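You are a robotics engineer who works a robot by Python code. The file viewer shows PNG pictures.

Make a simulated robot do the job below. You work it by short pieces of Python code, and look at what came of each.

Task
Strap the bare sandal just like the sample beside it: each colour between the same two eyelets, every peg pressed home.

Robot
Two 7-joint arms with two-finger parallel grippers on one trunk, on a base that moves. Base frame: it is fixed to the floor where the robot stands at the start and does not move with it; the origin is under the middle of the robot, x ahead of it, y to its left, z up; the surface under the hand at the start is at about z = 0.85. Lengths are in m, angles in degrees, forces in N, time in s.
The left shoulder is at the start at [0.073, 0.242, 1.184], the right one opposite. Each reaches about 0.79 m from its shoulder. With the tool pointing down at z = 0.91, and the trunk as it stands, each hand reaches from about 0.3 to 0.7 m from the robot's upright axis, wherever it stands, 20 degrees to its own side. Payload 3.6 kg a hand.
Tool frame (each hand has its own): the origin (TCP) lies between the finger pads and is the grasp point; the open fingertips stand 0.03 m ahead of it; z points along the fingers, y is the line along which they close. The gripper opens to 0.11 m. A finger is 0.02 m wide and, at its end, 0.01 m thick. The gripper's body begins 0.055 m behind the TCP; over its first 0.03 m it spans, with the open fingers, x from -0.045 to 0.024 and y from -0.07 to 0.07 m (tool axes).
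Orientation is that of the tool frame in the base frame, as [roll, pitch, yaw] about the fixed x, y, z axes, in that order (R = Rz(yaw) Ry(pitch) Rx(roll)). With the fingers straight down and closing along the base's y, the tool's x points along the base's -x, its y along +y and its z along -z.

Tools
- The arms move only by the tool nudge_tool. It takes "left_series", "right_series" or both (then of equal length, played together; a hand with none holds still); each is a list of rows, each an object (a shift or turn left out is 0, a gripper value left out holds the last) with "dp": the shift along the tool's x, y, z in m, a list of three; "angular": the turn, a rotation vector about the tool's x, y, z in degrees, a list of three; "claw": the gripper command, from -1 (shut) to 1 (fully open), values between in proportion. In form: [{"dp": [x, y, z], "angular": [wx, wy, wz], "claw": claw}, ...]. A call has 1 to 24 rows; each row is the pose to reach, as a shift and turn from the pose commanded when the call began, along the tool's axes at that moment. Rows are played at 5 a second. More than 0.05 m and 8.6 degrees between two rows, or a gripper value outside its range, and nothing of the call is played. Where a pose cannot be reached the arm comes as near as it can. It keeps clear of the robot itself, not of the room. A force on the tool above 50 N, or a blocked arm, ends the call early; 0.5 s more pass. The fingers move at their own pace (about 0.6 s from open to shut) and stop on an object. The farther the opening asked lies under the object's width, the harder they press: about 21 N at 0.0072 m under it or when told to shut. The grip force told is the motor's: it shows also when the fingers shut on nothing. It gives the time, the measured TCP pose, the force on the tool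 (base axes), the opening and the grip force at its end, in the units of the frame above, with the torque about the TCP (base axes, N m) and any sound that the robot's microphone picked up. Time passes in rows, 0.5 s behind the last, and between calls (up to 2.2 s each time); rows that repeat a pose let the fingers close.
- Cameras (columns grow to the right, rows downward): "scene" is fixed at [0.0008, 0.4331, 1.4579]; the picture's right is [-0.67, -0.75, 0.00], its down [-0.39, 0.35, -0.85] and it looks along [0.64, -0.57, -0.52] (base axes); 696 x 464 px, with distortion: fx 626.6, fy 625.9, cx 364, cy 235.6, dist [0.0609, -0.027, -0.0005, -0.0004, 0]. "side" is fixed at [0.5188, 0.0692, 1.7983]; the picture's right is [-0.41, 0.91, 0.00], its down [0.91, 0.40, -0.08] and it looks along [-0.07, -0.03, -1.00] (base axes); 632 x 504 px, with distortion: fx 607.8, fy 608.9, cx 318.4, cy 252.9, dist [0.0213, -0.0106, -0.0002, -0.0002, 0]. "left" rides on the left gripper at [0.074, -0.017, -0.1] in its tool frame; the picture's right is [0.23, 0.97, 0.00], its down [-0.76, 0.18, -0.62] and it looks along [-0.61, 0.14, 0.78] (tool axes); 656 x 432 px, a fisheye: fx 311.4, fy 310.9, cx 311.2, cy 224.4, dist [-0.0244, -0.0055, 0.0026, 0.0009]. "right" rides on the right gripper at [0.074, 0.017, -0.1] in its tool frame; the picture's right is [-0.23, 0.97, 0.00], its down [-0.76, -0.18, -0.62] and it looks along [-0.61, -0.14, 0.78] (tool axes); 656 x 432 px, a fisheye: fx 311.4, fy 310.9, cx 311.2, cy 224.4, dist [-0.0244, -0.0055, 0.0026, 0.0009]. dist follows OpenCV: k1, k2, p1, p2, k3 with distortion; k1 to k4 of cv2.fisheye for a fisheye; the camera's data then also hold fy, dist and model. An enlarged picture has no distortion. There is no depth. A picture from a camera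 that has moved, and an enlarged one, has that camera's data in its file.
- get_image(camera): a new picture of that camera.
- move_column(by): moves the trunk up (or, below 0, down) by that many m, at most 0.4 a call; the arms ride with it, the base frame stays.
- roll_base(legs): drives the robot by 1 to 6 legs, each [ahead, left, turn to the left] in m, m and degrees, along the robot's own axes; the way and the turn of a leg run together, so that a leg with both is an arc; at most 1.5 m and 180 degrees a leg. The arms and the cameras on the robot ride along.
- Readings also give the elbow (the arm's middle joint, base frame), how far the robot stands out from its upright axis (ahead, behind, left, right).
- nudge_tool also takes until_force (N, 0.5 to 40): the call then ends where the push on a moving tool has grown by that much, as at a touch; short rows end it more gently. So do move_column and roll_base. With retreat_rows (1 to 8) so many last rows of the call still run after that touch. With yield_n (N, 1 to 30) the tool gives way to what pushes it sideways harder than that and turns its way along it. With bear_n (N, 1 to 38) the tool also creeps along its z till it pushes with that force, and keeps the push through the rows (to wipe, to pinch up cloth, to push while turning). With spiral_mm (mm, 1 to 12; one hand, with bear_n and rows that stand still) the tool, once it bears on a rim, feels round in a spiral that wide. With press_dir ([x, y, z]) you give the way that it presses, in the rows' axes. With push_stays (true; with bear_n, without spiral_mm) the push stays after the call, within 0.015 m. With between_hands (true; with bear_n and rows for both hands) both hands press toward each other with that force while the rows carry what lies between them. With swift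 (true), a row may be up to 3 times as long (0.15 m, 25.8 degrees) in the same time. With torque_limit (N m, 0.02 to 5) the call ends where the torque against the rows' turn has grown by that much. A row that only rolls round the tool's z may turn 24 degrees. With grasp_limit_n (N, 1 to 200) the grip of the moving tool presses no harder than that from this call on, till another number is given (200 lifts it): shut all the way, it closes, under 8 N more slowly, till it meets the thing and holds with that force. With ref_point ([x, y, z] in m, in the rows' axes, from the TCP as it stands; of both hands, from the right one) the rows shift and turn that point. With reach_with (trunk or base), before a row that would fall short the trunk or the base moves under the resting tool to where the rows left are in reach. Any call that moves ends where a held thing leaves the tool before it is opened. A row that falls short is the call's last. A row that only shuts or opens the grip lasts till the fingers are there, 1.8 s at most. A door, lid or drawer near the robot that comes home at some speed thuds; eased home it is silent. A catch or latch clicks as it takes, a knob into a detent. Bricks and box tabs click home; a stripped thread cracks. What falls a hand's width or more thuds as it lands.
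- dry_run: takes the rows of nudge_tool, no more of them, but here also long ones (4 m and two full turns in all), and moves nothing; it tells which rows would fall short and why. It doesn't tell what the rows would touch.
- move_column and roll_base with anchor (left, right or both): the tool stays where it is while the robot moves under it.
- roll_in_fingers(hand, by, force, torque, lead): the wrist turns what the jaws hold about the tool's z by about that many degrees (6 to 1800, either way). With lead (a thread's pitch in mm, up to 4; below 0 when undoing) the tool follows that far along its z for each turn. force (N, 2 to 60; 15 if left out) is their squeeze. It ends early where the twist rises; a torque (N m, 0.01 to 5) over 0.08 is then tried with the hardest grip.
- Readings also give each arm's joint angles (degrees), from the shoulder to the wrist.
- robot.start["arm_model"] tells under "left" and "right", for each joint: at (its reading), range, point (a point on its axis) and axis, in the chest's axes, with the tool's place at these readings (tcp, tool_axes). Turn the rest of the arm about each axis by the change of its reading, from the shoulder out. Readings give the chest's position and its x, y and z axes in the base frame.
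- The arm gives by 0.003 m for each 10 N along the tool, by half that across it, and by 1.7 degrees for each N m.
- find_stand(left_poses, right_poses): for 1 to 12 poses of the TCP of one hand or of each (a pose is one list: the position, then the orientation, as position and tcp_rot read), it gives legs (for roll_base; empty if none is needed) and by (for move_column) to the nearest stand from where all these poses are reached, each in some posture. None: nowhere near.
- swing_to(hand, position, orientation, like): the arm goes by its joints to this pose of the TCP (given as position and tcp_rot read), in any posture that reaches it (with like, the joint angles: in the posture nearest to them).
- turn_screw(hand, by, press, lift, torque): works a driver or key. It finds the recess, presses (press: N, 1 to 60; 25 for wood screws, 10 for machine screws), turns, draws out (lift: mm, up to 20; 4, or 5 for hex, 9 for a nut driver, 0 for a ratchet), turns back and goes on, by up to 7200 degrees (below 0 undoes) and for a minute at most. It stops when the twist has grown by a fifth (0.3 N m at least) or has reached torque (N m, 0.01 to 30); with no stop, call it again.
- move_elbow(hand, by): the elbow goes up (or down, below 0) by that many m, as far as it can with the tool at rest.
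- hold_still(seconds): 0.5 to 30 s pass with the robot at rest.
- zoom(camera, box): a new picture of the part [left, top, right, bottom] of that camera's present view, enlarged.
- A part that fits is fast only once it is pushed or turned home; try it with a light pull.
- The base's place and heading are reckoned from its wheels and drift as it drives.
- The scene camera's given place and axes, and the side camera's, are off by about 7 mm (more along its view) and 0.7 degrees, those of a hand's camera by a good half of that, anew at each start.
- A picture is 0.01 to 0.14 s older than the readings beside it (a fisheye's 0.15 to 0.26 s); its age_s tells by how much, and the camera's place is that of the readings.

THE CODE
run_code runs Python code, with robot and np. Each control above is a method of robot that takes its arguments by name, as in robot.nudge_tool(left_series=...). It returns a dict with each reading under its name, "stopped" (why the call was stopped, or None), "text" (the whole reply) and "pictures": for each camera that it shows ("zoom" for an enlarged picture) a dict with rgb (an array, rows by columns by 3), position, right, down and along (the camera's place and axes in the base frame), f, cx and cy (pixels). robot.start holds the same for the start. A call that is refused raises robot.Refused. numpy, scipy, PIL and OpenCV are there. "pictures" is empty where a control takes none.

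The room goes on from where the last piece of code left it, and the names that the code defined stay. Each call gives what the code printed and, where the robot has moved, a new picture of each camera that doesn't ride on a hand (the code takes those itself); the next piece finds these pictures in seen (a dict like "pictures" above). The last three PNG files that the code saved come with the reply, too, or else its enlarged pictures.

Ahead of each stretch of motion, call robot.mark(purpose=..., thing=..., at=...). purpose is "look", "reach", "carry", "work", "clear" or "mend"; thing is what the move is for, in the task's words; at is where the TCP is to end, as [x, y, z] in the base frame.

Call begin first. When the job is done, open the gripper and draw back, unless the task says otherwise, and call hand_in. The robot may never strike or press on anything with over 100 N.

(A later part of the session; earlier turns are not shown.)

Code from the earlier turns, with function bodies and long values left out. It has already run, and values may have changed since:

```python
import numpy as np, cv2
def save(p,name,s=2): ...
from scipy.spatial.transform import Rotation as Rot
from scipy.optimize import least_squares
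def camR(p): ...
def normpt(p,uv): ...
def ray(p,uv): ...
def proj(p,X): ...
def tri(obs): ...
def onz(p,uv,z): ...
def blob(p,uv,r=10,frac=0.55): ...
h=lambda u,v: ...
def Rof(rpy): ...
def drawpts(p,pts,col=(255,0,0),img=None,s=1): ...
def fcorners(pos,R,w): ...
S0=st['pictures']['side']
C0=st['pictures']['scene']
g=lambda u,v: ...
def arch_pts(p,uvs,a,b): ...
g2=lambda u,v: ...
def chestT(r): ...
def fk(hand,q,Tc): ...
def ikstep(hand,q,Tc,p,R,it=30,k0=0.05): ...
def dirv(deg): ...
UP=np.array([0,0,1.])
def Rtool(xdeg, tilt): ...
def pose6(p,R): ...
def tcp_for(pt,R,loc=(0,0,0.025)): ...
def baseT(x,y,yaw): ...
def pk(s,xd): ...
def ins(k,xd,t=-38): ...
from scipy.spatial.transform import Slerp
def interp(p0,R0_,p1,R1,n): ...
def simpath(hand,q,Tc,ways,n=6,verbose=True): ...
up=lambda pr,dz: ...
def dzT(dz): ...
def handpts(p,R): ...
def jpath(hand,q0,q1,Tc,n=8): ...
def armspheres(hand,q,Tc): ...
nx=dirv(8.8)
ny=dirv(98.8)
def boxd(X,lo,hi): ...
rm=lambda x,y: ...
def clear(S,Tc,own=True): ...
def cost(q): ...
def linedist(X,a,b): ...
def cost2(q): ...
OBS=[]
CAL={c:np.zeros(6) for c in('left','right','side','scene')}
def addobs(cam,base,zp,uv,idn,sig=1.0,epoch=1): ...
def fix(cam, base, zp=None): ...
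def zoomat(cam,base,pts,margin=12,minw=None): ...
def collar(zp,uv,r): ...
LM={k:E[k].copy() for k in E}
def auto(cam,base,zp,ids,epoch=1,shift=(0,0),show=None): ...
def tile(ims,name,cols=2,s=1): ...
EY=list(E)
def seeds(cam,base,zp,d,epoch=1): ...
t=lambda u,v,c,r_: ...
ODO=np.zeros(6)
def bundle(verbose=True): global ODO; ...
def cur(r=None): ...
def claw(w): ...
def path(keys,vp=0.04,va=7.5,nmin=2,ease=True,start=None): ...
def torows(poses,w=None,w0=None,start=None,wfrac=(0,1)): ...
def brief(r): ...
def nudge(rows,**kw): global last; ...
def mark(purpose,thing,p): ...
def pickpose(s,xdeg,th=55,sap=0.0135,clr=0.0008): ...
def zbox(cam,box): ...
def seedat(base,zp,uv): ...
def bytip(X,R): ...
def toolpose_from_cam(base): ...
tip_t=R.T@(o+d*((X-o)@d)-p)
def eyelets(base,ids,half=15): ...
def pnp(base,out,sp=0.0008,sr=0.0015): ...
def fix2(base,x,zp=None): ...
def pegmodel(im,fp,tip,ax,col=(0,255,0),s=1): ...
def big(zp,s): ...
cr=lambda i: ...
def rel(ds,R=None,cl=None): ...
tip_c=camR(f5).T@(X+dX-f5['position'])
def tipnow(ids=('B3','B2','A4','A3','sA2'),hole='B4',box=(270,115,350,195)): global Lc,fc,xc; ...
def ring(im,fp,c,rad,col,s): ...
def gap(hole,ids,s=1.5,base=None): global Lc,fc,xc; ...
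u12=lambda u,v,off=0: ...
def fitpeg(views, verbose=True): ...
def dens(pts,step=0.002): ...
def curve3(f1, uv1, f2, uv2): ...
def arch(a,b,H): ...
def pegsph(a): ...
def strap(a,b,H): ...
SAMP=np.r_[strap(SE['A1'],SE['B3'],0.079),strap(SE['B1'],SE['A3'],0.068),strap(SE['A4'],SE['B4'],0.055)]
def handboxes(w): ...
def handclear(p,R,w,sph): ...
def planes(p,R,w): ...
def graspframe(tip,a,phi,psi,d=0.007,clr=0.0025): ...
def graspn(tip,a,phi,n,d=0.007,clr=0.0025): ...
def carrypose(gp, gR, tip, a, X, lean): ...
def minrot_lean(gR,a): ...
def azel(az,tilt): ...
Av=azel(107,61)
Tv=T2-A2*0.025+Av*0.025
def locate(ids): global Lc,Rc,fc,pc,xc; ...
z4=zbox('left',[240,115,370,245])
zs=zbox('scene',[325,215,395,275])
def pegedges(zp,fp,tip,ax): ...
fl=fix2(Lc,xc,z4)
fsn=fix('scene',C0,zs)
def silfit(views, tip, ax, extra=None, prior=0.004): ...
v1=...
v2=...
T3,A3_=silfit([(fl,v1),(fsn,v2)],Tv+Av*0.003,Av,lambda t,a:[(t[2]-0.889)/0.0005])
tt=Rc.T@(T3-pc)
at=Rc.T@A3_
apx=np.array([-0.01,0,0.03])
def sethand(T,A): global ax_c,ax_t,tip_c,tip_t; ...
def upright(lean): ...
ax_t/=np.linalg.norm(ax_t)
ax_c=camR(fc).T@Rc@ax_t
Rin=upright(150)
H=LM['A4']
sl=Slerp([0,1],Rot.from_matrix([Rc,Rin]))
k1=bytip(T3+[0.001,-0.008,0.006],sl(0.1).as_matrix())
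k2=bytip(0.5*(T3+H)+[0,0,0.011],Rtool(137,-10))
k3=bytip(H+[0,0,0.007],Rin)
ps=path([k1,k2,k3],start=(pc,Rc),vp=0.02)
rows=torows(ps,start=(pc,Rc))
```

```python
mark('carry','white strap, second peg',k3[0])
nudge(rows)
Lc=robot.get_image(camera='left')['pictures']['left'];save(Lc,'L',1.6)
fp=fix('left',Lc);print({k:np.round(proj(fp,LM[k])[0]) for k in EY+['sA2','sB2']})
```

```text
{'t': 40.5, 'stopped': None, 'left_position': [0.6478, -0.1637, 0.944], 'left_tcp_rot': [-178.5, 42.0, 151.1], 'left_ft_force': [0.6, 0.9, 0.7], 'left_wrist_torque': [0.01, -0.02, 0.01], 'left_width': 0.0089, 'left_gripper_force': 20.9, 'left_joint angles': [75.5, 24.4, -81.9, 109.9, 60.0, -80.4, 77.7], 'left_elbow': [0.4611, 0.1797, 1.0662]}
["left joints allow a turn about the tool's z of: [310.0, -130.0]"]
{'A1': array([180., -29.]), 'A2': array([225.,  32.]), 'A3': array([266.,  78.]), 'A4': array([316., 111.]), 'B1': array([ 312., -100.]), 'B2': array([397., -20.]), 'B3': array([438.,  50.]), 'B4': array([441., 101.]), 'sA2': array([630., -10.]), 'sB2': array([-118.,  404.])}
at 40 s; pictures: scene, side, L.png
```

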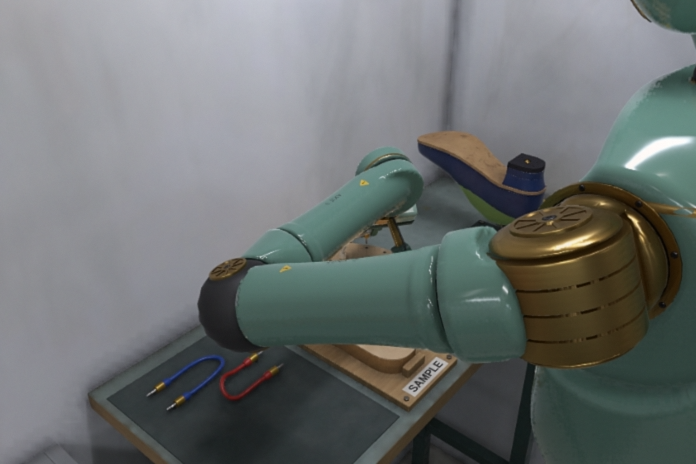

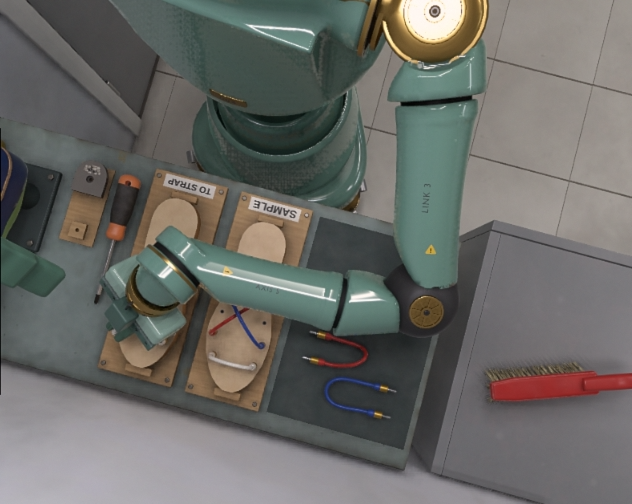

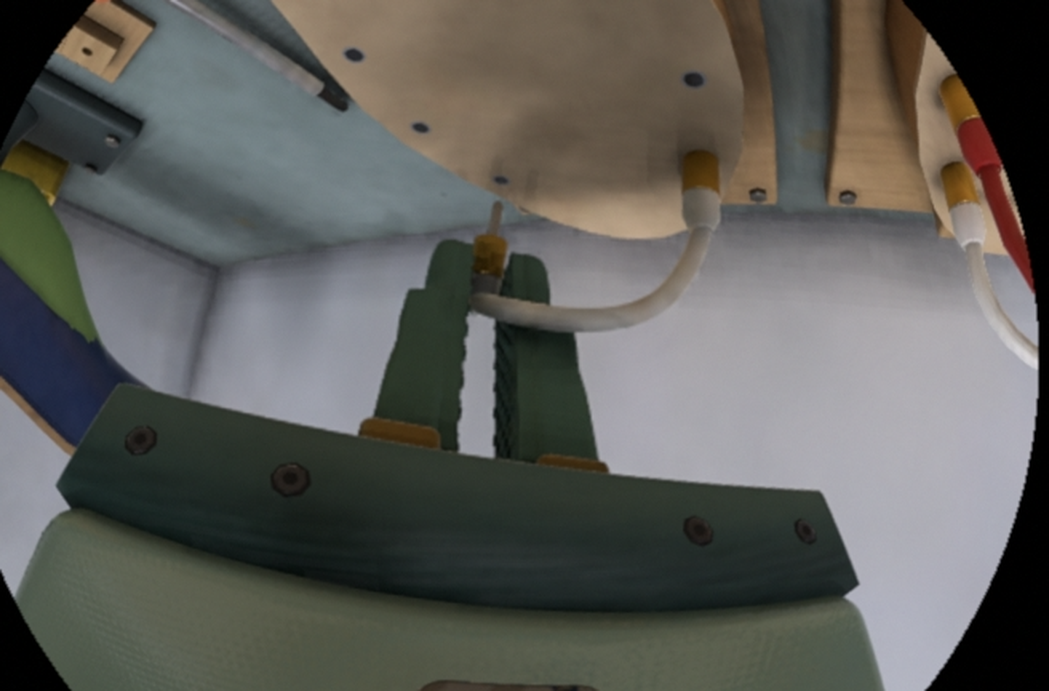

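```python
locate(('A2','A3','A4','B3'))
X=fc['position']+camR(fc)@tip_c;ax=camR(fc)@ax_c;print((X-H)*1000,ax)
z4=zbox('left',[260,100,370,210]);zs=zbox('scene',[335,210,405,270])
fl=fix2(Lc,xc,z4);fsn=fix('scene',C0,zs)
i2=pegmodel(big(zs,1.2),fsn,X,ax,s=1.2);ring(i2,fsn,H,0.003,(255,0,0),1.2)
tile([pegmodel(big(z4,1.2),fl,X,ax,s=1.2),i2],'t',2,1)
```

```text
pnp [ 0.17  1.24 -0.48] [ 0.2   0.08 -0.17] res 0.4
tool by camera [ 0.6466 -0.1621  0.944 ] reading [0.6478, -0.1637, 0.944]
[0.9648 0.8088 7.4434] [-0.0037  0.0027 -1.    ]
at 40 s; pictures: t.png
```

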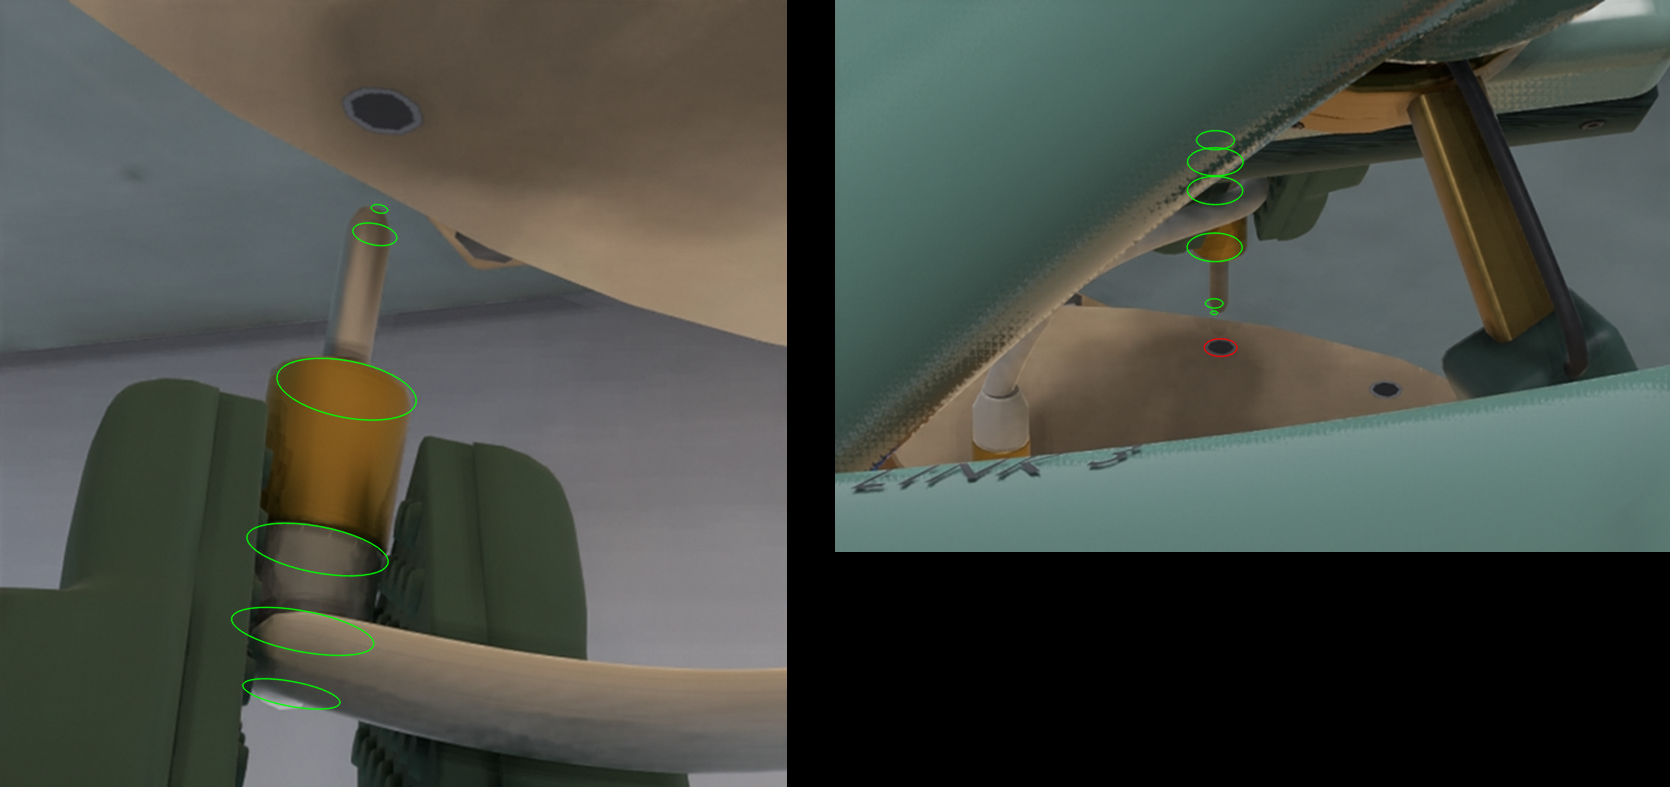

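```python
out,ims=eyelets(Lc,('A2','A3','A4','B3'));tile(ims,'t2',4,0.5)
def bundle(verbose=True):
    global ODO
    ids=list(LM);cams=list(CAL)
    keys=sorted({tuple(o[1]) for o in OBS if o[0] in('left','right')});pi=np.array([keys.index(tuple(o[1])) if o[0] in('left','right') else len(keys) for o in OBS])
    nL=30+3*len(ids)
    x0=np.r_[np.concatenate([CAL[c] for c in cams]),ODO,np.concatenate([LM[k] for k in ids]),np.zeros(6*len(keys))]
    ci=np.array([cams.index(o[0]) for o in OBS]);li=np.array([ids.index(o[4]) for o in OBS])
    PB=np.array([o[1] for o in OBS]);RB=np.array([o[2] for o in OBS]);D=np.array([o[3] for o in OBS]);SG=np.array([o[5] for o in OBS]);EP=np.array([o[6]==0 for o in OBS])
    ctr=np.array([0.07,-0.1,0.0])
    def res(x,full=False):
        c=x[:24].reshape(4,6);od=x[24:30];L=x[30:nL].reshape(-1,3);N=np.r_[x[nL:],np.zeros(6)].reshape(-1,6)
        o=PB+np.einsum('nij,nj->ni',RB,c[ci,:3])+N[pi,:3];d=Rot.from_rotvec(N[pi,3:]).apply(np.einsum('nij,nj->ni',RB,Rot.from_rotvec(c[ci,3:]).apply(D)))
        Ro=Rot.from_rotvec(od[3:]);o[EP]=Ro.apply(o[EP]-ctr)+ctr+od[:3];d[EP]=Ro.apply(d[EP])
        v=L[li]-o;n=np.linalg.norm(v,axis=1,keepdims=True);e=np.cross(d,v/n)
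        if full: return np.linalg.norm(e,axis=1)*n[:,0]
        r_=[(e/SG[:,None]).ravel(),(c[:2]/np.r_[[.003]*3,[.005]*3]).ravel(),od/[.01,.01,.002,.002,.002,.01],(N[:-1]/np.r_[[.0007]*3,[.001]*3]).ravel()]
        for j,B in((2,S0),(3,C0)):
            Rb=camR(B);pp=Ro.apply(B['position']-ctr)+ctr+od[:3]
            r_+=[(B['position']+Rb@c[j,:3]-pp)/0.007,(Rb@c[j,3:]-od[3:])/0.009]
        ez=np.array([L[ids.index(k),2] for k in ids if k[0] in 'ABs']);r_.append((ez-ez.mean())/0.0002)
        ez=np.array([L[ids.index(k),2] for k in ids if k[0] in 'wrb']);r_.append((ez-ez.mean())/0.0004);r_.append([(ez.mean()-0.8583)/0.0007])
        return np.concatenate(r_)
    s=least_squares(res,x0,loss='soft_l1',f_scale=2,x_scale=0.001)
    for j,c in enumerate(cams): CAL[c]=s.x[6*j:6*j+6]
    ODO=s.x[24:30]
    for j,k in enumerate(ids): LM[k]=s.x[30+3*j:33+3*j]
    if verbose:
        e=res(s.x,True)
        for j,c in enumerate(cams): print(c,np.round(CAL[c][:3]*1000,1),np.round(np.degrees(CAL[c][3:]),2),'res mm rms %.2f max %.2f'%(np.sqrt(np.mean(e[ci==j]**2))*1000,e[ci==j].max()*1000))
        print([(OBS[i][0],OBS[i][4],round(e[i]*1000,2)) for i in np.argsort(-e)[:6]])
        print({k:np.round(LM[k],4).tolist() for k in ids})
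bundle()
```

```text
left [3.8 1.4 6.7] [-0.24 -0.23  0.14] res mm rms 0.10 max 0.34
right [ 0.5  0.8 -2.8] [-0.2   0.21 -0.32] res mm rms 0.07 max 0.13
side [ 6.4 -4.3  5.1] [ 0.09  0.02 -0.02] res mm rms 0.16 max 0.30
scene [-3.6 -2.   5.9] [-0.07  0.51 -0.14] res mm rms 0.23 max 0.53
[('scene', 'w1', np.float64(0.53)), ('scene', 'r1', np.float64(0.38)), ('scene', 'w2', np.float64(0.36)), ('scene', 'r2', np.float64(0.34)), ('left', 'w1', np.float64(0.34)), ('side', 'r1', np.float64(0.3))]
{'A1': [0.5686, -0.185, 0.888], 'A2': [0.6014, -0.1879, 0.888], 'A3': [0.6335, -0.1865, 0.888], 'A4': [0.6638, -0.1735, 0.888], 'B1': [0.5614, -0.138, 0.888], 'B2': [0.5915, -0.1236, 0.888], 'B3': [0.6224, -0.1135, 0.888], 'B4': [0.6546, -0.1125, 0.888], 'sA2': [0.5807, -0.0524, 0.8879], 'sB2': [0.5709, 0.0119, 0.888], 'w1': [0.4757, 0.0867, 0.8584], 'w2': [0.5152, 0.0913, 0.8584], 'r1': [0.5534, 0.0965, 0.8585], 'r2': [0.5928, 0.1024, 0.8585], 'b1': [0.5886, 0.2161, 0.8584], 'b2': [0.6279, 0.2232, 0.8584]}
at 40 s; pictures: t2.png
```

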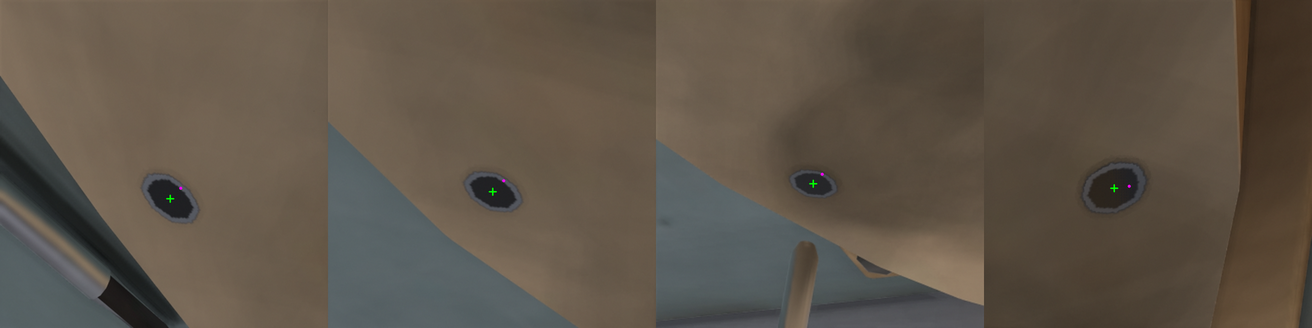

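```python
off=(LM['sA2']-LM['A2']+LM['sB2']-LM['B2'])/2;off[2]=0;SE={k:LM[k]+off for k in EY}
locate(('A2','A3','A4','B3'));H=LM['A4']
fl=fix2(Lc,xc,z4);fsn=fix('scene',C0,zs)
print('hole px scene',proj(fsn,H),blob(zs,u12(1220,347,835),20))
X=fc['position']+camR(fc)@tip_c;ax=camR(fc)@ax_c
RC=0.0052
v1=[('pt',0,0,u12(373,209)),('ring',0.0137,RC,u12(330,357)),('ring',0.0137,RC,u12(390,372)),('ring',0.0137,RC,u12(285,361)),('ring',0.0257,RC,u12(310,520)),('ring',0.0257,RC,u12(350,526)),('side',0,RC,u12(408,410)),('side',0,RC,u12(388,535)),('side',0,RC,u12(268,385)),('side',0,0.00175,u12(326,345)),('side',0,0.00175,u12(373,350)),('side',0,0.00175,u12(348,240)),('side',0,0.00175,u12(391,243))]
v2=[('pt',0,0,u12(1219,312,835)),('side',0,RC,u12(1247,235,835)),('ring',0.0137,RC,u12(1220,261,835))]
T4,A4_=silfit([(fl,v1),(fsn,v2)],X,ax,lambda t,a:[(t-X)@camR(fc)@tip_c/np.linalg.norm(tip_c)/0.0008,(a-ax)@Rc[:,0]/0.03])
print((T4-H)*1000,(T4-X)*1000)
i2=pegmodel(big(zs,1.2),fsn,T4,A4_,s=1.2);ring(i2,fsn,H,0.003,(255,0,0),1.2)
i1=pegmodel(big(z4,1.2),fl,T4,A4_,s=1.2);ring(i1,fl,H,0.003,(255,0,0),1.2)
tile([i1,i2],'t',2,1)
```

```text
pnp [ 0.35  1.17 -0.85] [ 0.18  0.07 -0.15] res 0.36
tool by camera [ 0.6468 -0.1622  0.9436] reading [0.6478, -0.1637, 0.944]
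hole px scene [[320.813  289.2207]] [320.842  289.2016]
tip [ 0.6639 -0.1727  0.8961] axis [ 0.0079  0.0034 -1.    ] az 23.2 tilt 0.5 res [-0.   0.5 -0.5  1.3  0.1  1.6  0.6  2.7 -2.6 -0.7 -1.7 -1.7 -0.1 -3.  -1.5 -0.4  1.5 -2.1  1.   1.8 -1.  -0.3]
[0.0985 0.8715 8.0892] [-0.6768 -0.0215  0.5494]
at 40 s; pictures: t.png
```

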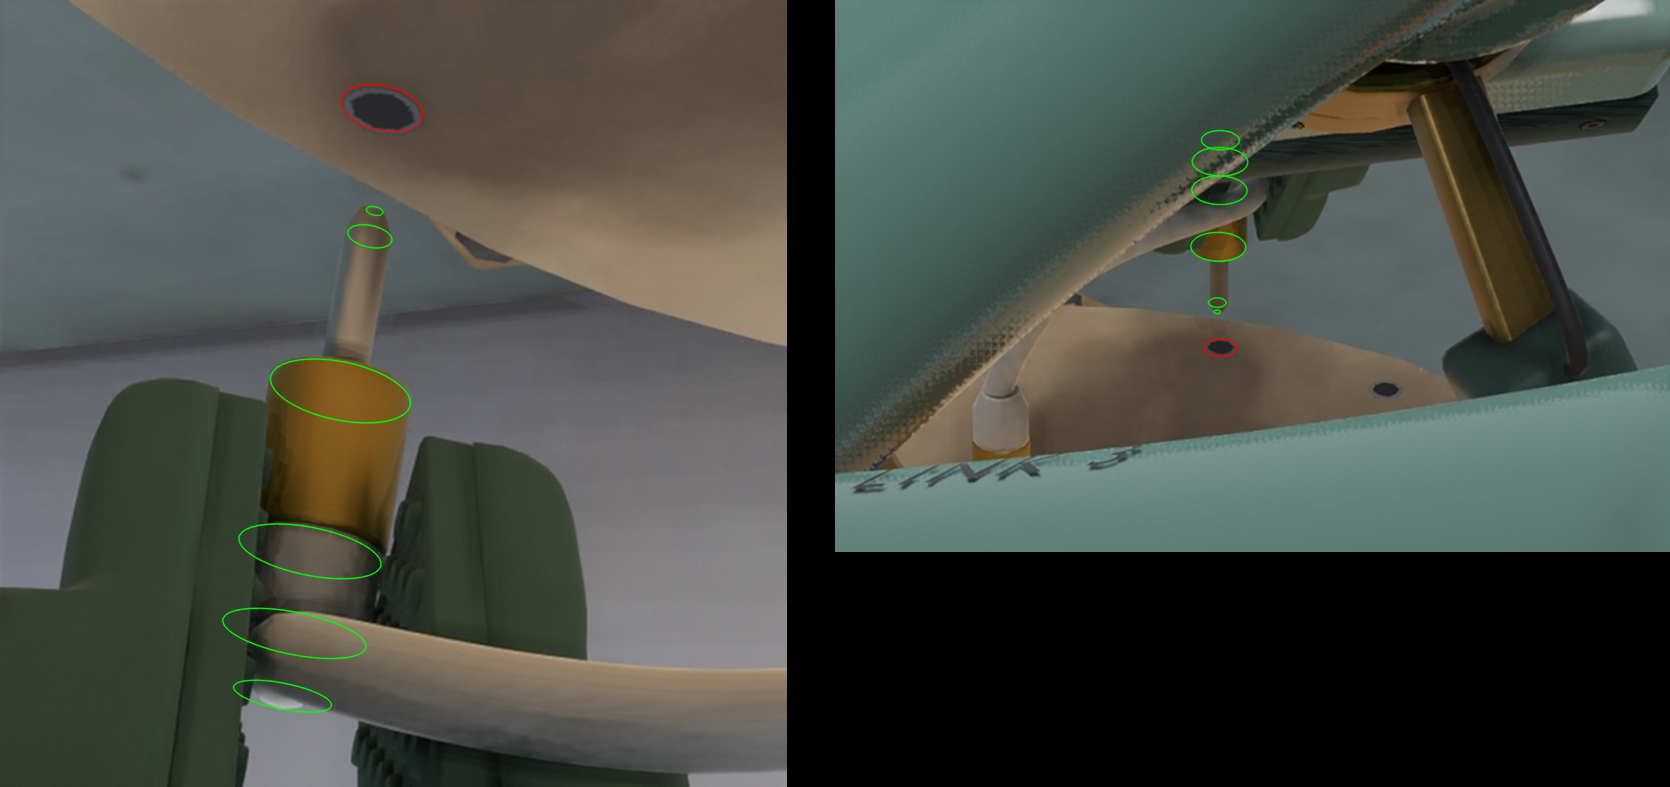

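```python
out,ims=eyelets(Lc,('A2','A3','A4','B3'))
for sp,sr in((0.0008,0.0015),(0.003,0.01)):
    x=pnp(Lc,out,sp,sr)
    for k,(z,c) in out.items(): print(k,np.round((onz(fix2(Lc,x,z),c,LM[k][2])-LM[k])*1000,2),z['position'],round(z['age_s'],2))
    f=fix2(Lc,x);print((f['position']+camR(f)@tip_c-H)*1000)
z9=zoomat('left',Lc,[LM['B4']+[0,0,0.008]],15);im=big(z9,1.2)
for hgt in(0,0.012): ring(im,fix2(Lc,xc,z9),LM['B4']+[0,0,hgt],0.0052,(0,255,0),1.2);ring(im,fix2(Lc,x,z9),LM['B4']+[0,0,hgt],0.0052,(255,0,0),1.2)
save(im,'t',1)
```

```text
pnp [ 0.35  1.17 -0.85] [ 0.18  0.07 -0.15] res 0.36
A2 [ 0.05 -0.03  0.  ] [ 0.5327 -0.1167  0.9698] 0.19
A3 [ 0.21 -0.08  0.  ] [ 0.5327 -0.1167  0.9698] 0.19
A4 [ 0.34 -0.05  0.  ] [ 0.5327 -0.1167  0.9698] 0.19
B3 [-0.51 -0.09  0.  ] [ 0.5327 -0.1167  0.9698] 0.19
[0.7735 0.8944 7.5403]
pnp [ 0.85  1.09 -0.07] [ 0.47  0.35 -0.33] res 0.02
A2 [-0.01  0.01  0.  ] [ 0.5327 -0.1167  0.9698] 0.19
A3 [ 0.02 -0.    0.  ] [ 0.5327 -0.1167  0.9698] 0.19
A4 [ 0.04 -0.01  0.  ] [ 0.5327 -0.1167  0.9698] 0.19
B3 [-0.03 -0.01  0.  ] [ 0.5327 -0.1167  0.9698] 0.19
[0.7199 0.7915 7.4048]
at 40 s; pictures: t.png
```

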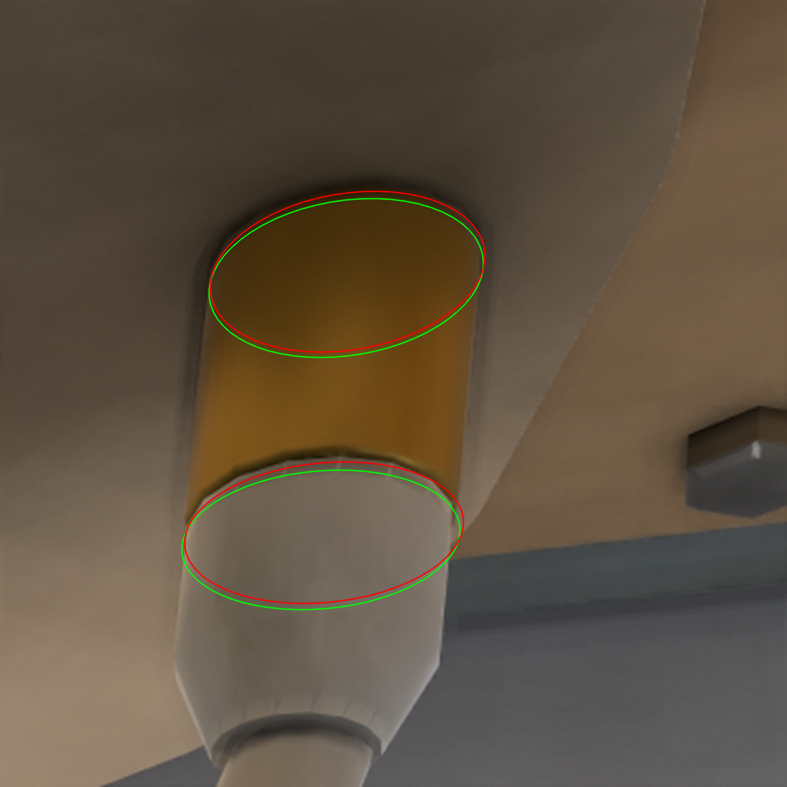

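```python
pnp.__defaults__=(0.002,0.007)
locate(('A2','A3','A4','B3'))
fl=fix2(Lc,xc,z4)
X=fc['position']+camR(fc)@tip_c;ax=camR(fc)@ax_c
T4,A4_=silfit([(fl,v1),(fsn,v2)],X,ax,lambda t,a:[(t-X)@camR(fc)@tip_c/np.linalg.norm(tip_c)/0.0008,(a-ax)@Rc[:,0]/0.03])
print((T4-H)*1000,(T4-X)*1000)
sethand(T4,A4_)
d=H-T4
mark('work','white strap, second peg into the front right eyelet',pc+[d[0],d[1],d[2]-0.014])
nudge(rel([(d[0],d[1],z) for z in [-0.002,-0.004]+list(np.arange(-0.0055,d[2]-0.0101,-0.0015))],Rc),until_force=4)
locate(('A2','A3','B3'))
X=fc['position']+camR(fc)@tip_c;print((X-H)*1000)
z4=zbox('left',[260,100,370,210]);save(pegmodel(big(z4,1.2),fix2(Lc,xc,z4),X,camR(fc)@ax_c,s=1.2),'t',1)
```

```text
pnp [ 0.78  1.08 -0.15] [ 0.46  0.31 -0.32] res 0.05
tool by camera [ 0.647  -0.1624  0.9436] reading [0.6478, -0.1637, 0.944]
tip [ 0.6641 -0.1729  0.8958] axis [ 0.0022  0.0082 -1.    ] az 74.7 tilt 0.5 res [-0.   0.6 -0.5  1.2  0.1  1.5  0.5  2.5 -2.6 -0.7 -1.5 -1.6 -0.1 -3.  -1.5 -0.6  1.2 -2.   0.8  1.6 -0.6 -0.3]
[0.3022 0.6518 7.8411] [-0.4197 -0.1452  0.4167]
{'t': 42.8, 'stopped': "stopped in row 9 (left hand): the force on the tool changed by as much as was asked; the commanded pose now lies on the row's line, as far along as the tool got", 'left_position': [0.648, -0.1628, 0.9327], 'left_tcp_rot': [-178.9, 41.8, 151.0], 'left_ft_force': [-1.2, -0.1, -0.8], 'left_wrist_torque': [0.04, 0.05, -0.03], 'left_width': 0.0089, 'left_gripper_force': 20.7, 'left_joint angles': [74.2, 24.3, -82.4, 109.1, 58.2, -79.5, 77.3], 'left_elbow': [0.4542, 0.1782, 1.0615]}
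["left joints allow a turn about the tool's z of: [310.0, -140.0]", "stopped in row 9 (left hand): the force on the tool changed by as much as was asked; the commanded pose now lies on the row's line, as far along as the tool got"]
pnp [-0.14 -0.4  -1.49] [ 0.07  0.04 -0.11] res 0.01
tool by camera [ 0.646  -0.1627  0.9313] reading [0.648, -0.1628, 0.9327]
[-0.4673  0.428  -4.468 ]
at 43 s; pictures: scene, side, t.png
```

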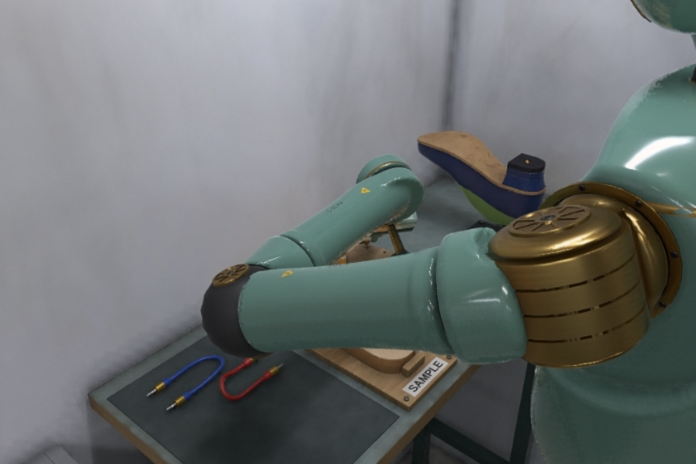

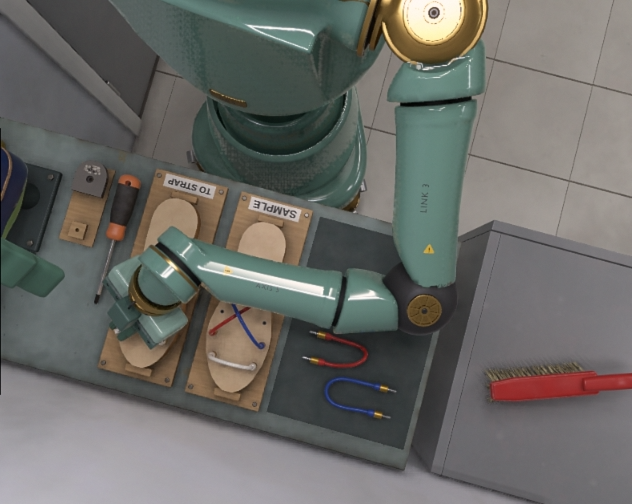

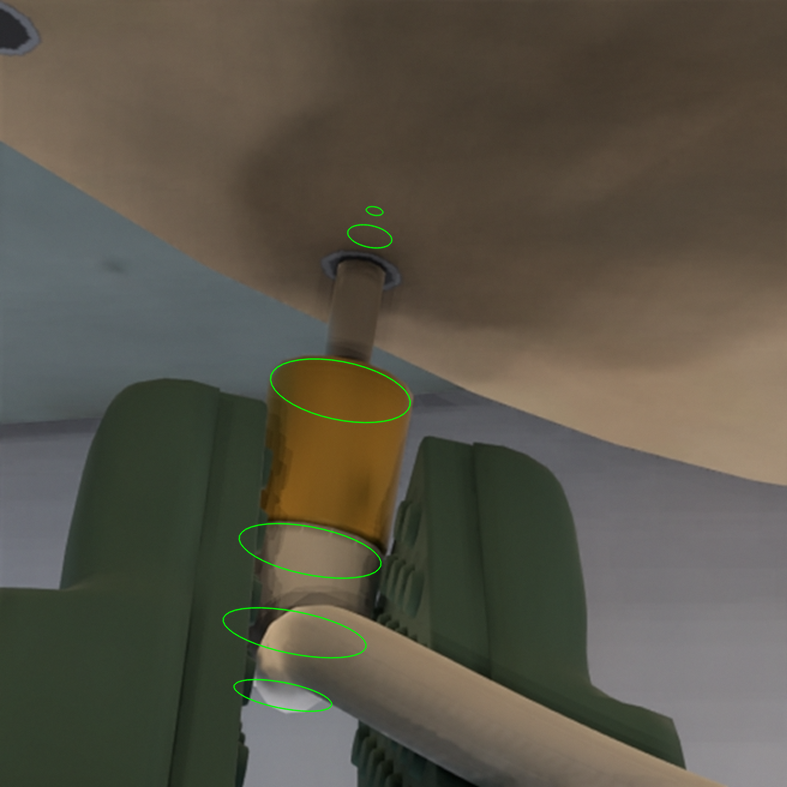

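```python
nudge(rel([(0.0004,-0.0003,z) for z in np.linspace(-0.0015,-0.0175,12)],Rc),until_force=24)
def gap(hole,ids,s=1.2):
    locate(ids)
    print('tip - hole mm',np.round((fc['position']+camR(fc)@tip_c-LM[hole])*1000,1))
    z=zoomat('left',Lc,[LM[hole]+[0,0,0.008]],15);f=fix2(Lc,xc,z);im=big(z,s)
    for hgt,col in((0,(0,255,0)),(0.001,(255,0,0)),(0.012,(0,255,0))): ring(im,f,LM[hole]+[0,0,hgt],0.0052,col,s)
    return im
i1=gap('A4',('A2','A3','B3'));z4=zbox('left',[240,80,460,260]);tile([i1,big(z4,1.2)],'t',2,1)
```

```text
{'t': 45.5, 'stopped': None, 'left_position': [0.6469, -0.1649, 0.9219], 'left_tcp_rot': [-179.1, 42.8, 150.9], 'left_ft_force': [-0.3, 2.2, 13.6], 'left_wrist_torque': [0.0, -0.23, 0.03], 'left_width': 0.0089, 'left_gripper_force': 20.8, 'left_joint angles': [72.5, 24.1, -82.7, 108.5, 54.8, -78.0, 77.1], 'left_elbow': [0.4518, 0.177, 1.0493]}
["left joints allow a turn about the tool's z of: [310.0, -140.0]", 'heard: snap']
pnp [ 0.1   0.12 -0.08] [ 0.06  0.11 -0.03] res 0.02
tool by camera [ 0.6461 -0.1632  0.9218] reading [0.6469, -0.1649, 0.9219]
tip - hole mm [  0.4  -0.3 -13.5]
at 46 s; pictures: scene, side, t.png
```

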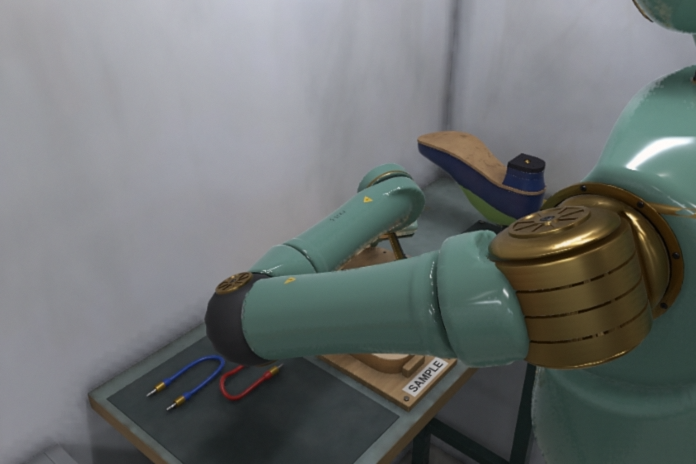

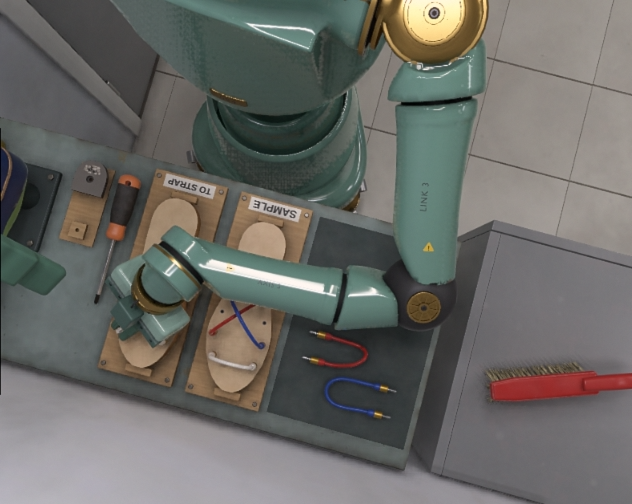

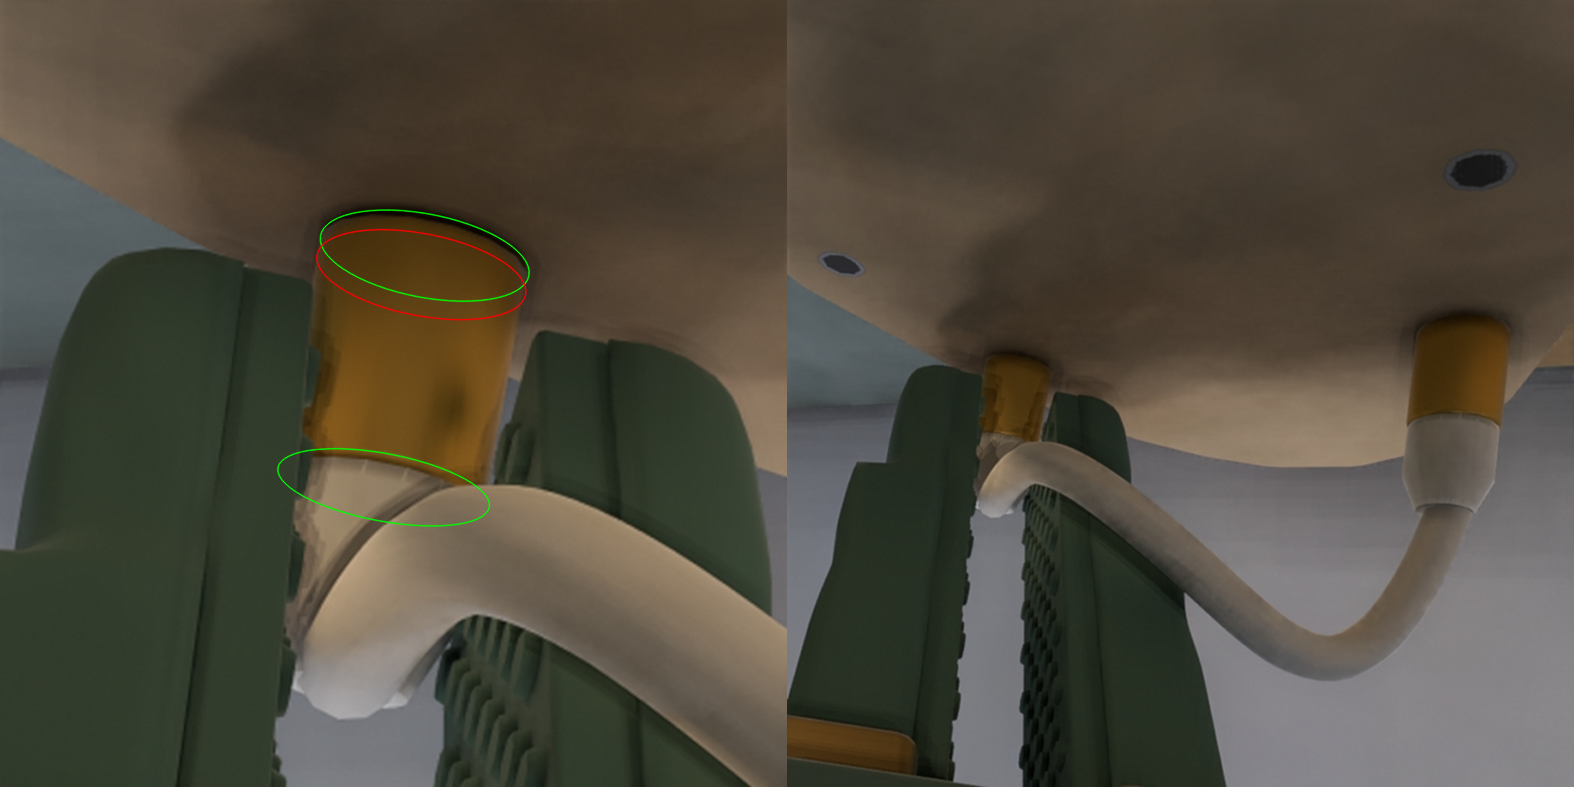

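```python
nudge(rel([(0,0,-0.001),(0,0,-0.002)],Rc),until_force=10)
zb=-Rc[:,2];u=np.array([0,0,0.007])
mark('clear','white strap, second peg',pc+zb*0.06)
rows=rel([u*0.6,u],Rc,cl=-1)+rel([u,u],Rc,cl=claw(0.018))+rel([u+zb*d for d in(0.008,0.022,0.042,0.058)],Rc,cl=claw(0.018))
rows[-1]['claw']=claw(0.024);rows[-2]['claw']=claw(0.024)
nudge(rows)
L8=robot.get_image(camera='left')['pictures']['left']
z4=zoomat('left',L8,[LM['B4'],LM['A4'],LM['B4']+[0,0,0.06],LM['A4']+[0,0,0.06]],15);zs=zbox('side',[110,305,195,372]);tile([big(z4,1.2),big(zs,1.2)],'t',2,1)
```

```text
{'t': 46.2, 'stopped': None, 'left_position': [0.6469, -0.1649, 0.9217], 'left_tcp_rot': [-179.1, 43.0, 150.9], 'left_ft_force': [-0.5, 2.6, 18.4], 'left_wrist_torque': [-0.07, -0.3, 0.04], 'left_width': 0.009, 'left_gripper_force': 21.0, 'left_joint angles': [72.3, 24.2, -82.7, 108.6, 54.4, -77.8, 77.1], 'left_elbow': [0.4498, 0.1812, 1.0517]}
["left joints allow a turn about the tool's z of: [310.0, -140.0]"]
{'t': 48.6, 'stopped': None, 'left_position': [0.6144, -0.1421, 0.9627], 'left_tcp_rot': [-179.2, 41.9, 150.8], 'left_ft_force': [0.4, -0.6, -0.4], 'left_wrist_torque': [-0.01, 0.01, -0.04], 'left_width': 0.0239, 'left_gripper_force': 0.1, 'left_joint angles': [75.9, 29.1, -80.7, 120.1, 62.8, -87.2, 83.1], 'left_elbow': [0.4482, 0.2032, 1.074]}
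["left joints allow a turn about the tool's z of: [310.0, -130.0]"]
at 49 s; pictures: scene, side, t.png
```

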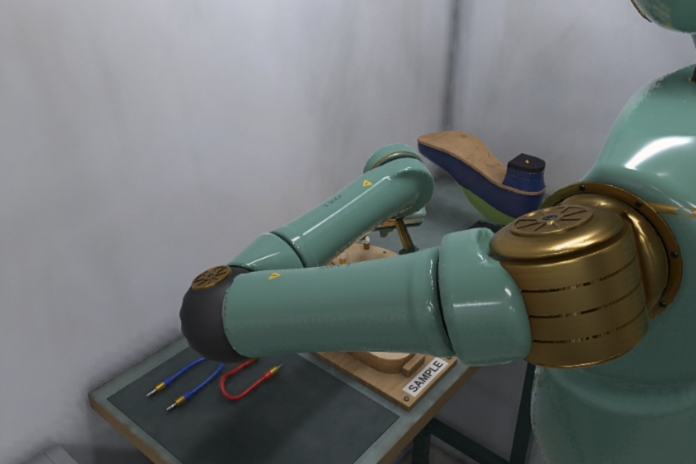

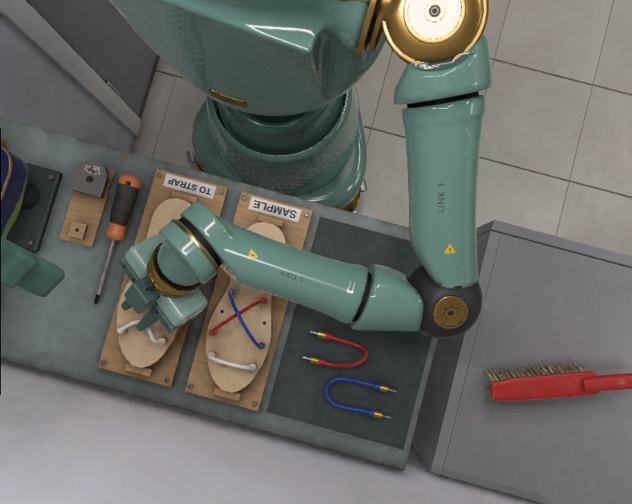

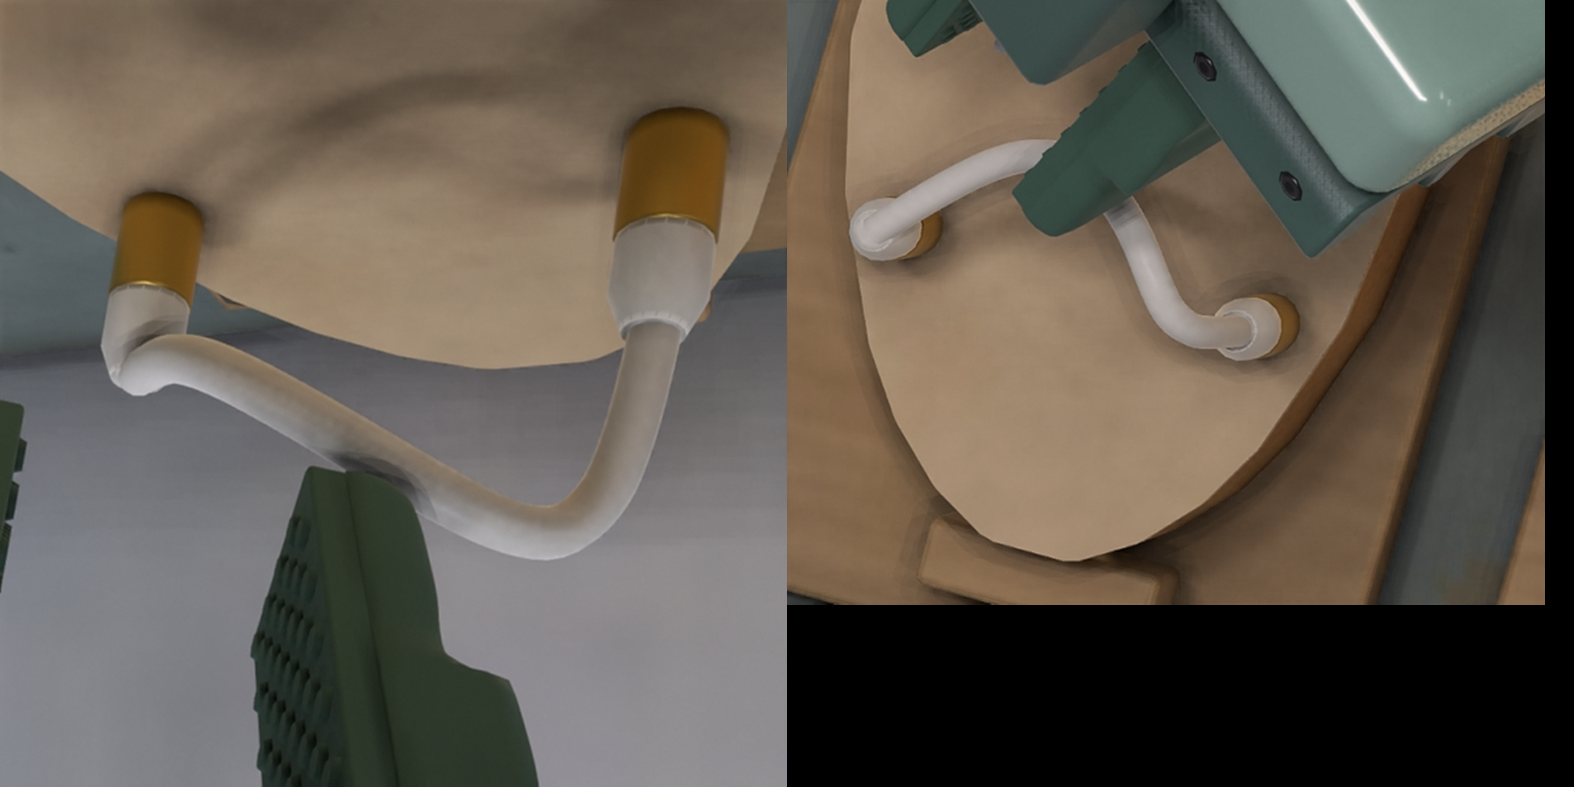

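```python
locate(('A2','A3','B3','B2'))
fl=fix2(Lc,xc,z4);fs=fix('side',S0,zs)
cw=curve3(fl,[u12(*x) for x in[(130,372),(175,357),(230,378),(300,415),(380,462),(460,508),(540,533),(595,500),(630,420),(652,330)]],fs,[u12(*x,787) for x in[(873,232),(920,200),(980,170),(1040,153),(1090,172),(1125,220),(1150,280),(1190,328),(1238,330)]])
print(np.round((cw[::8]-LM['B4'])@np.c_[nx,ny,UP]*1000,1))
print(handclear(pc,Rc,0.024,np.c_[cw,np.full(len(cw),0.0026)]))
print('len',np.linalg.norm(np.diff(cw[::4],axis=0),axis=1).sum())
```

```text
pnp [-0.53  1.33 -0.91] [0.04 0.04 0.02] res 0.03
tool by camera [ 0.613  -0.1428  0.9634] reading [0.6144, -0.1421, 0.9627]
[[ -0.4 -61.5  20.5]
 [-15.  -45.1  27.6]
 [-20.9 -34.4  34.1]
 [-21.2 -28.1  37.6]
 [-19.7 -23.   40.3]
 [-17.1 -18.6  42.4]
 [-13.4 -14.7  43.9]
 [ -8.6 -10.7  45. ]
 [ -4.3  -6.6  44. ]
 [ -1.3  -3.2  39.2]
 [ -0.1  -1.8  33.3]
 [  0.3  -1.1  26.9]
 [ -0.1  -0.2  21.1]]
('tip+', np.float64(4.3))
len 0.0990919673008445
at 49 s; pictures: 215_zoom.png, 216_zoom.png, 217_zoom.png
```

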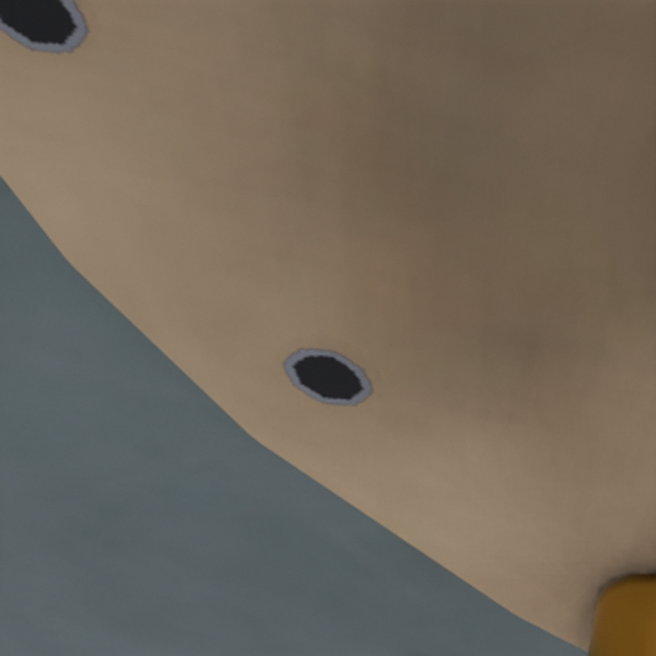

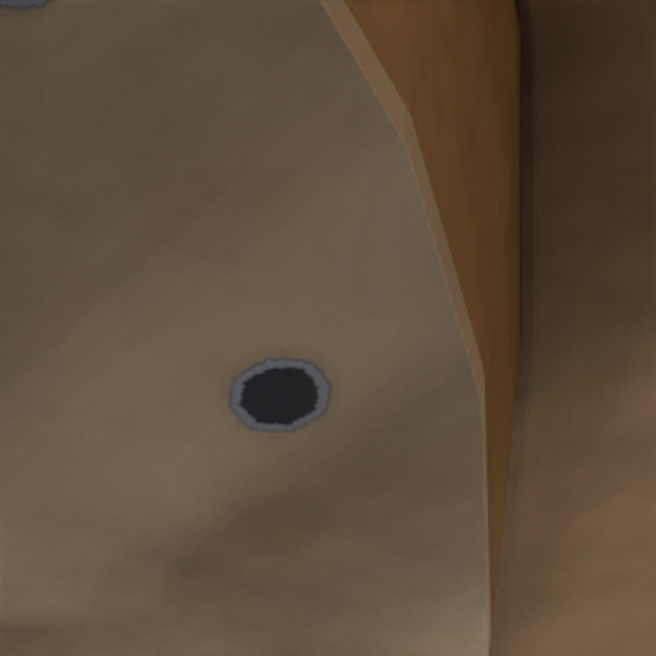

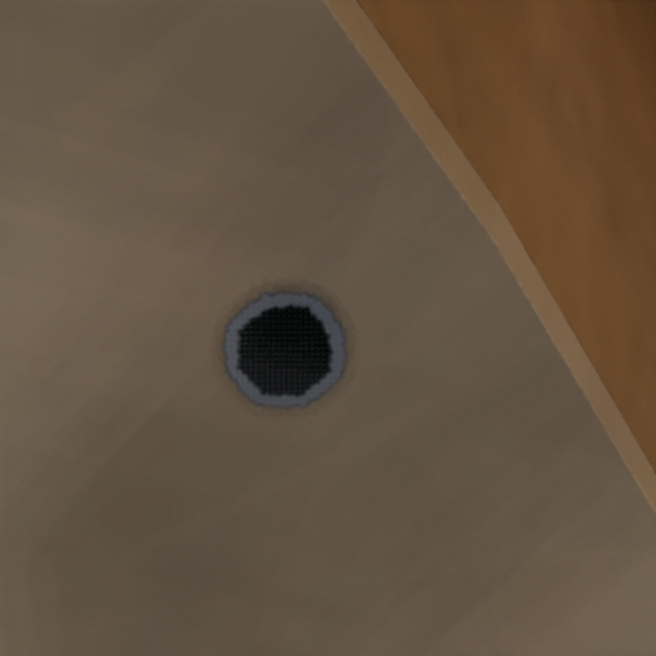

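```python
Rt=Rtool(188.8,-42)
def byapex(u,v,h_,R=Rt): return LM['B4']+nx*u/1000+ny*v/1000+UP*h_/1000-R@np.array([-0.01,0,0.03]),R
own=np.r_[pegsph(LM['B4'])[:4],pegsph(LM['A4'])[:4],np.c_[cw,np.full(len(cw),0.0026)]]
k0=(pc-Rc[:,2]*0.012-nx*0.008,Slerp([0,1],Rot.from_matrix([Rc,Rt]))(0.3).as_matrix())
psA=path([k0,byapex(-38,-38,44),byapex(-14.1,-38,18.2)],start=(pc,Rc),vp=0.016)
n=len(psA)
for i,(pp,RR) in enumerate(psA): print(np.round(pp,3),handclear(pp,RR,max(0.001,0.024*(1-(i+1)/(0.6*n))),own),handclear(pp,RR,0.01,SAMP),planes(pp,RR,0.001))
print(handclear(*byapex(8,-38,42),0.001,SAMP))
```

```text
[ 0.606 -0.141  0.968] ('tip+', np.float64(13.7)) ('body', np.float64(39.3)) ('tip+', np.float64(50.5), 'wall', 122)
[ 0.598 -0.14   0.972] ('tip+', np.float64(23.8)) ('body', np.float64(40.2)) ('tip+', np.float64(54.8), 'wall', 129)
[ 0.597 -0.142  0.97 ] ('tip+', np.float64(24.4)) ('body', np.float64(42.2)) ('tip+', np.float64(53.0), 'wall', 130)
[ 0.596 -0.148  0.966] ('tip+', np.float64(22.5)) ('body', np.float64(47.4)) ('tip+', np.float64(48.2), 'wall', 132)
[ 0.596 -0.155  0.958] ('tip+', np.float64(19.0)) ('body', np.float64(55.3)) ('tip+', np.float64(40.6), 'wall', 134)
[ 0.596 -0.16   0.945] ('tip+', np.float64(14.2)) ('body', np.float64(60.1)) ('tip-', np.float64(27.6), 'wall', 136)
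[ 0.606 -0.159  0.933] ('tip+', np.float64(5.3)) ('body', np.float64(52.8)) ('tip-', np.float64(16.0), 'wall', 126)
[ 0.615 -0.157  0.925] ('tip-', np.float64(3.1)) ('body', np.float64(47.8)) ('tip-', np.float64(7.9), 'wall', 117)
[ 0.619 -0.156  0.922] ('tip-', np.float64(2.4)) ('body', np.float64(46.3)) ('tip+', np.float64(4.4), 'wall', 112)
('body', np.float64(55.4))
at 49 s; pictures: none, as the robot has not moved
```

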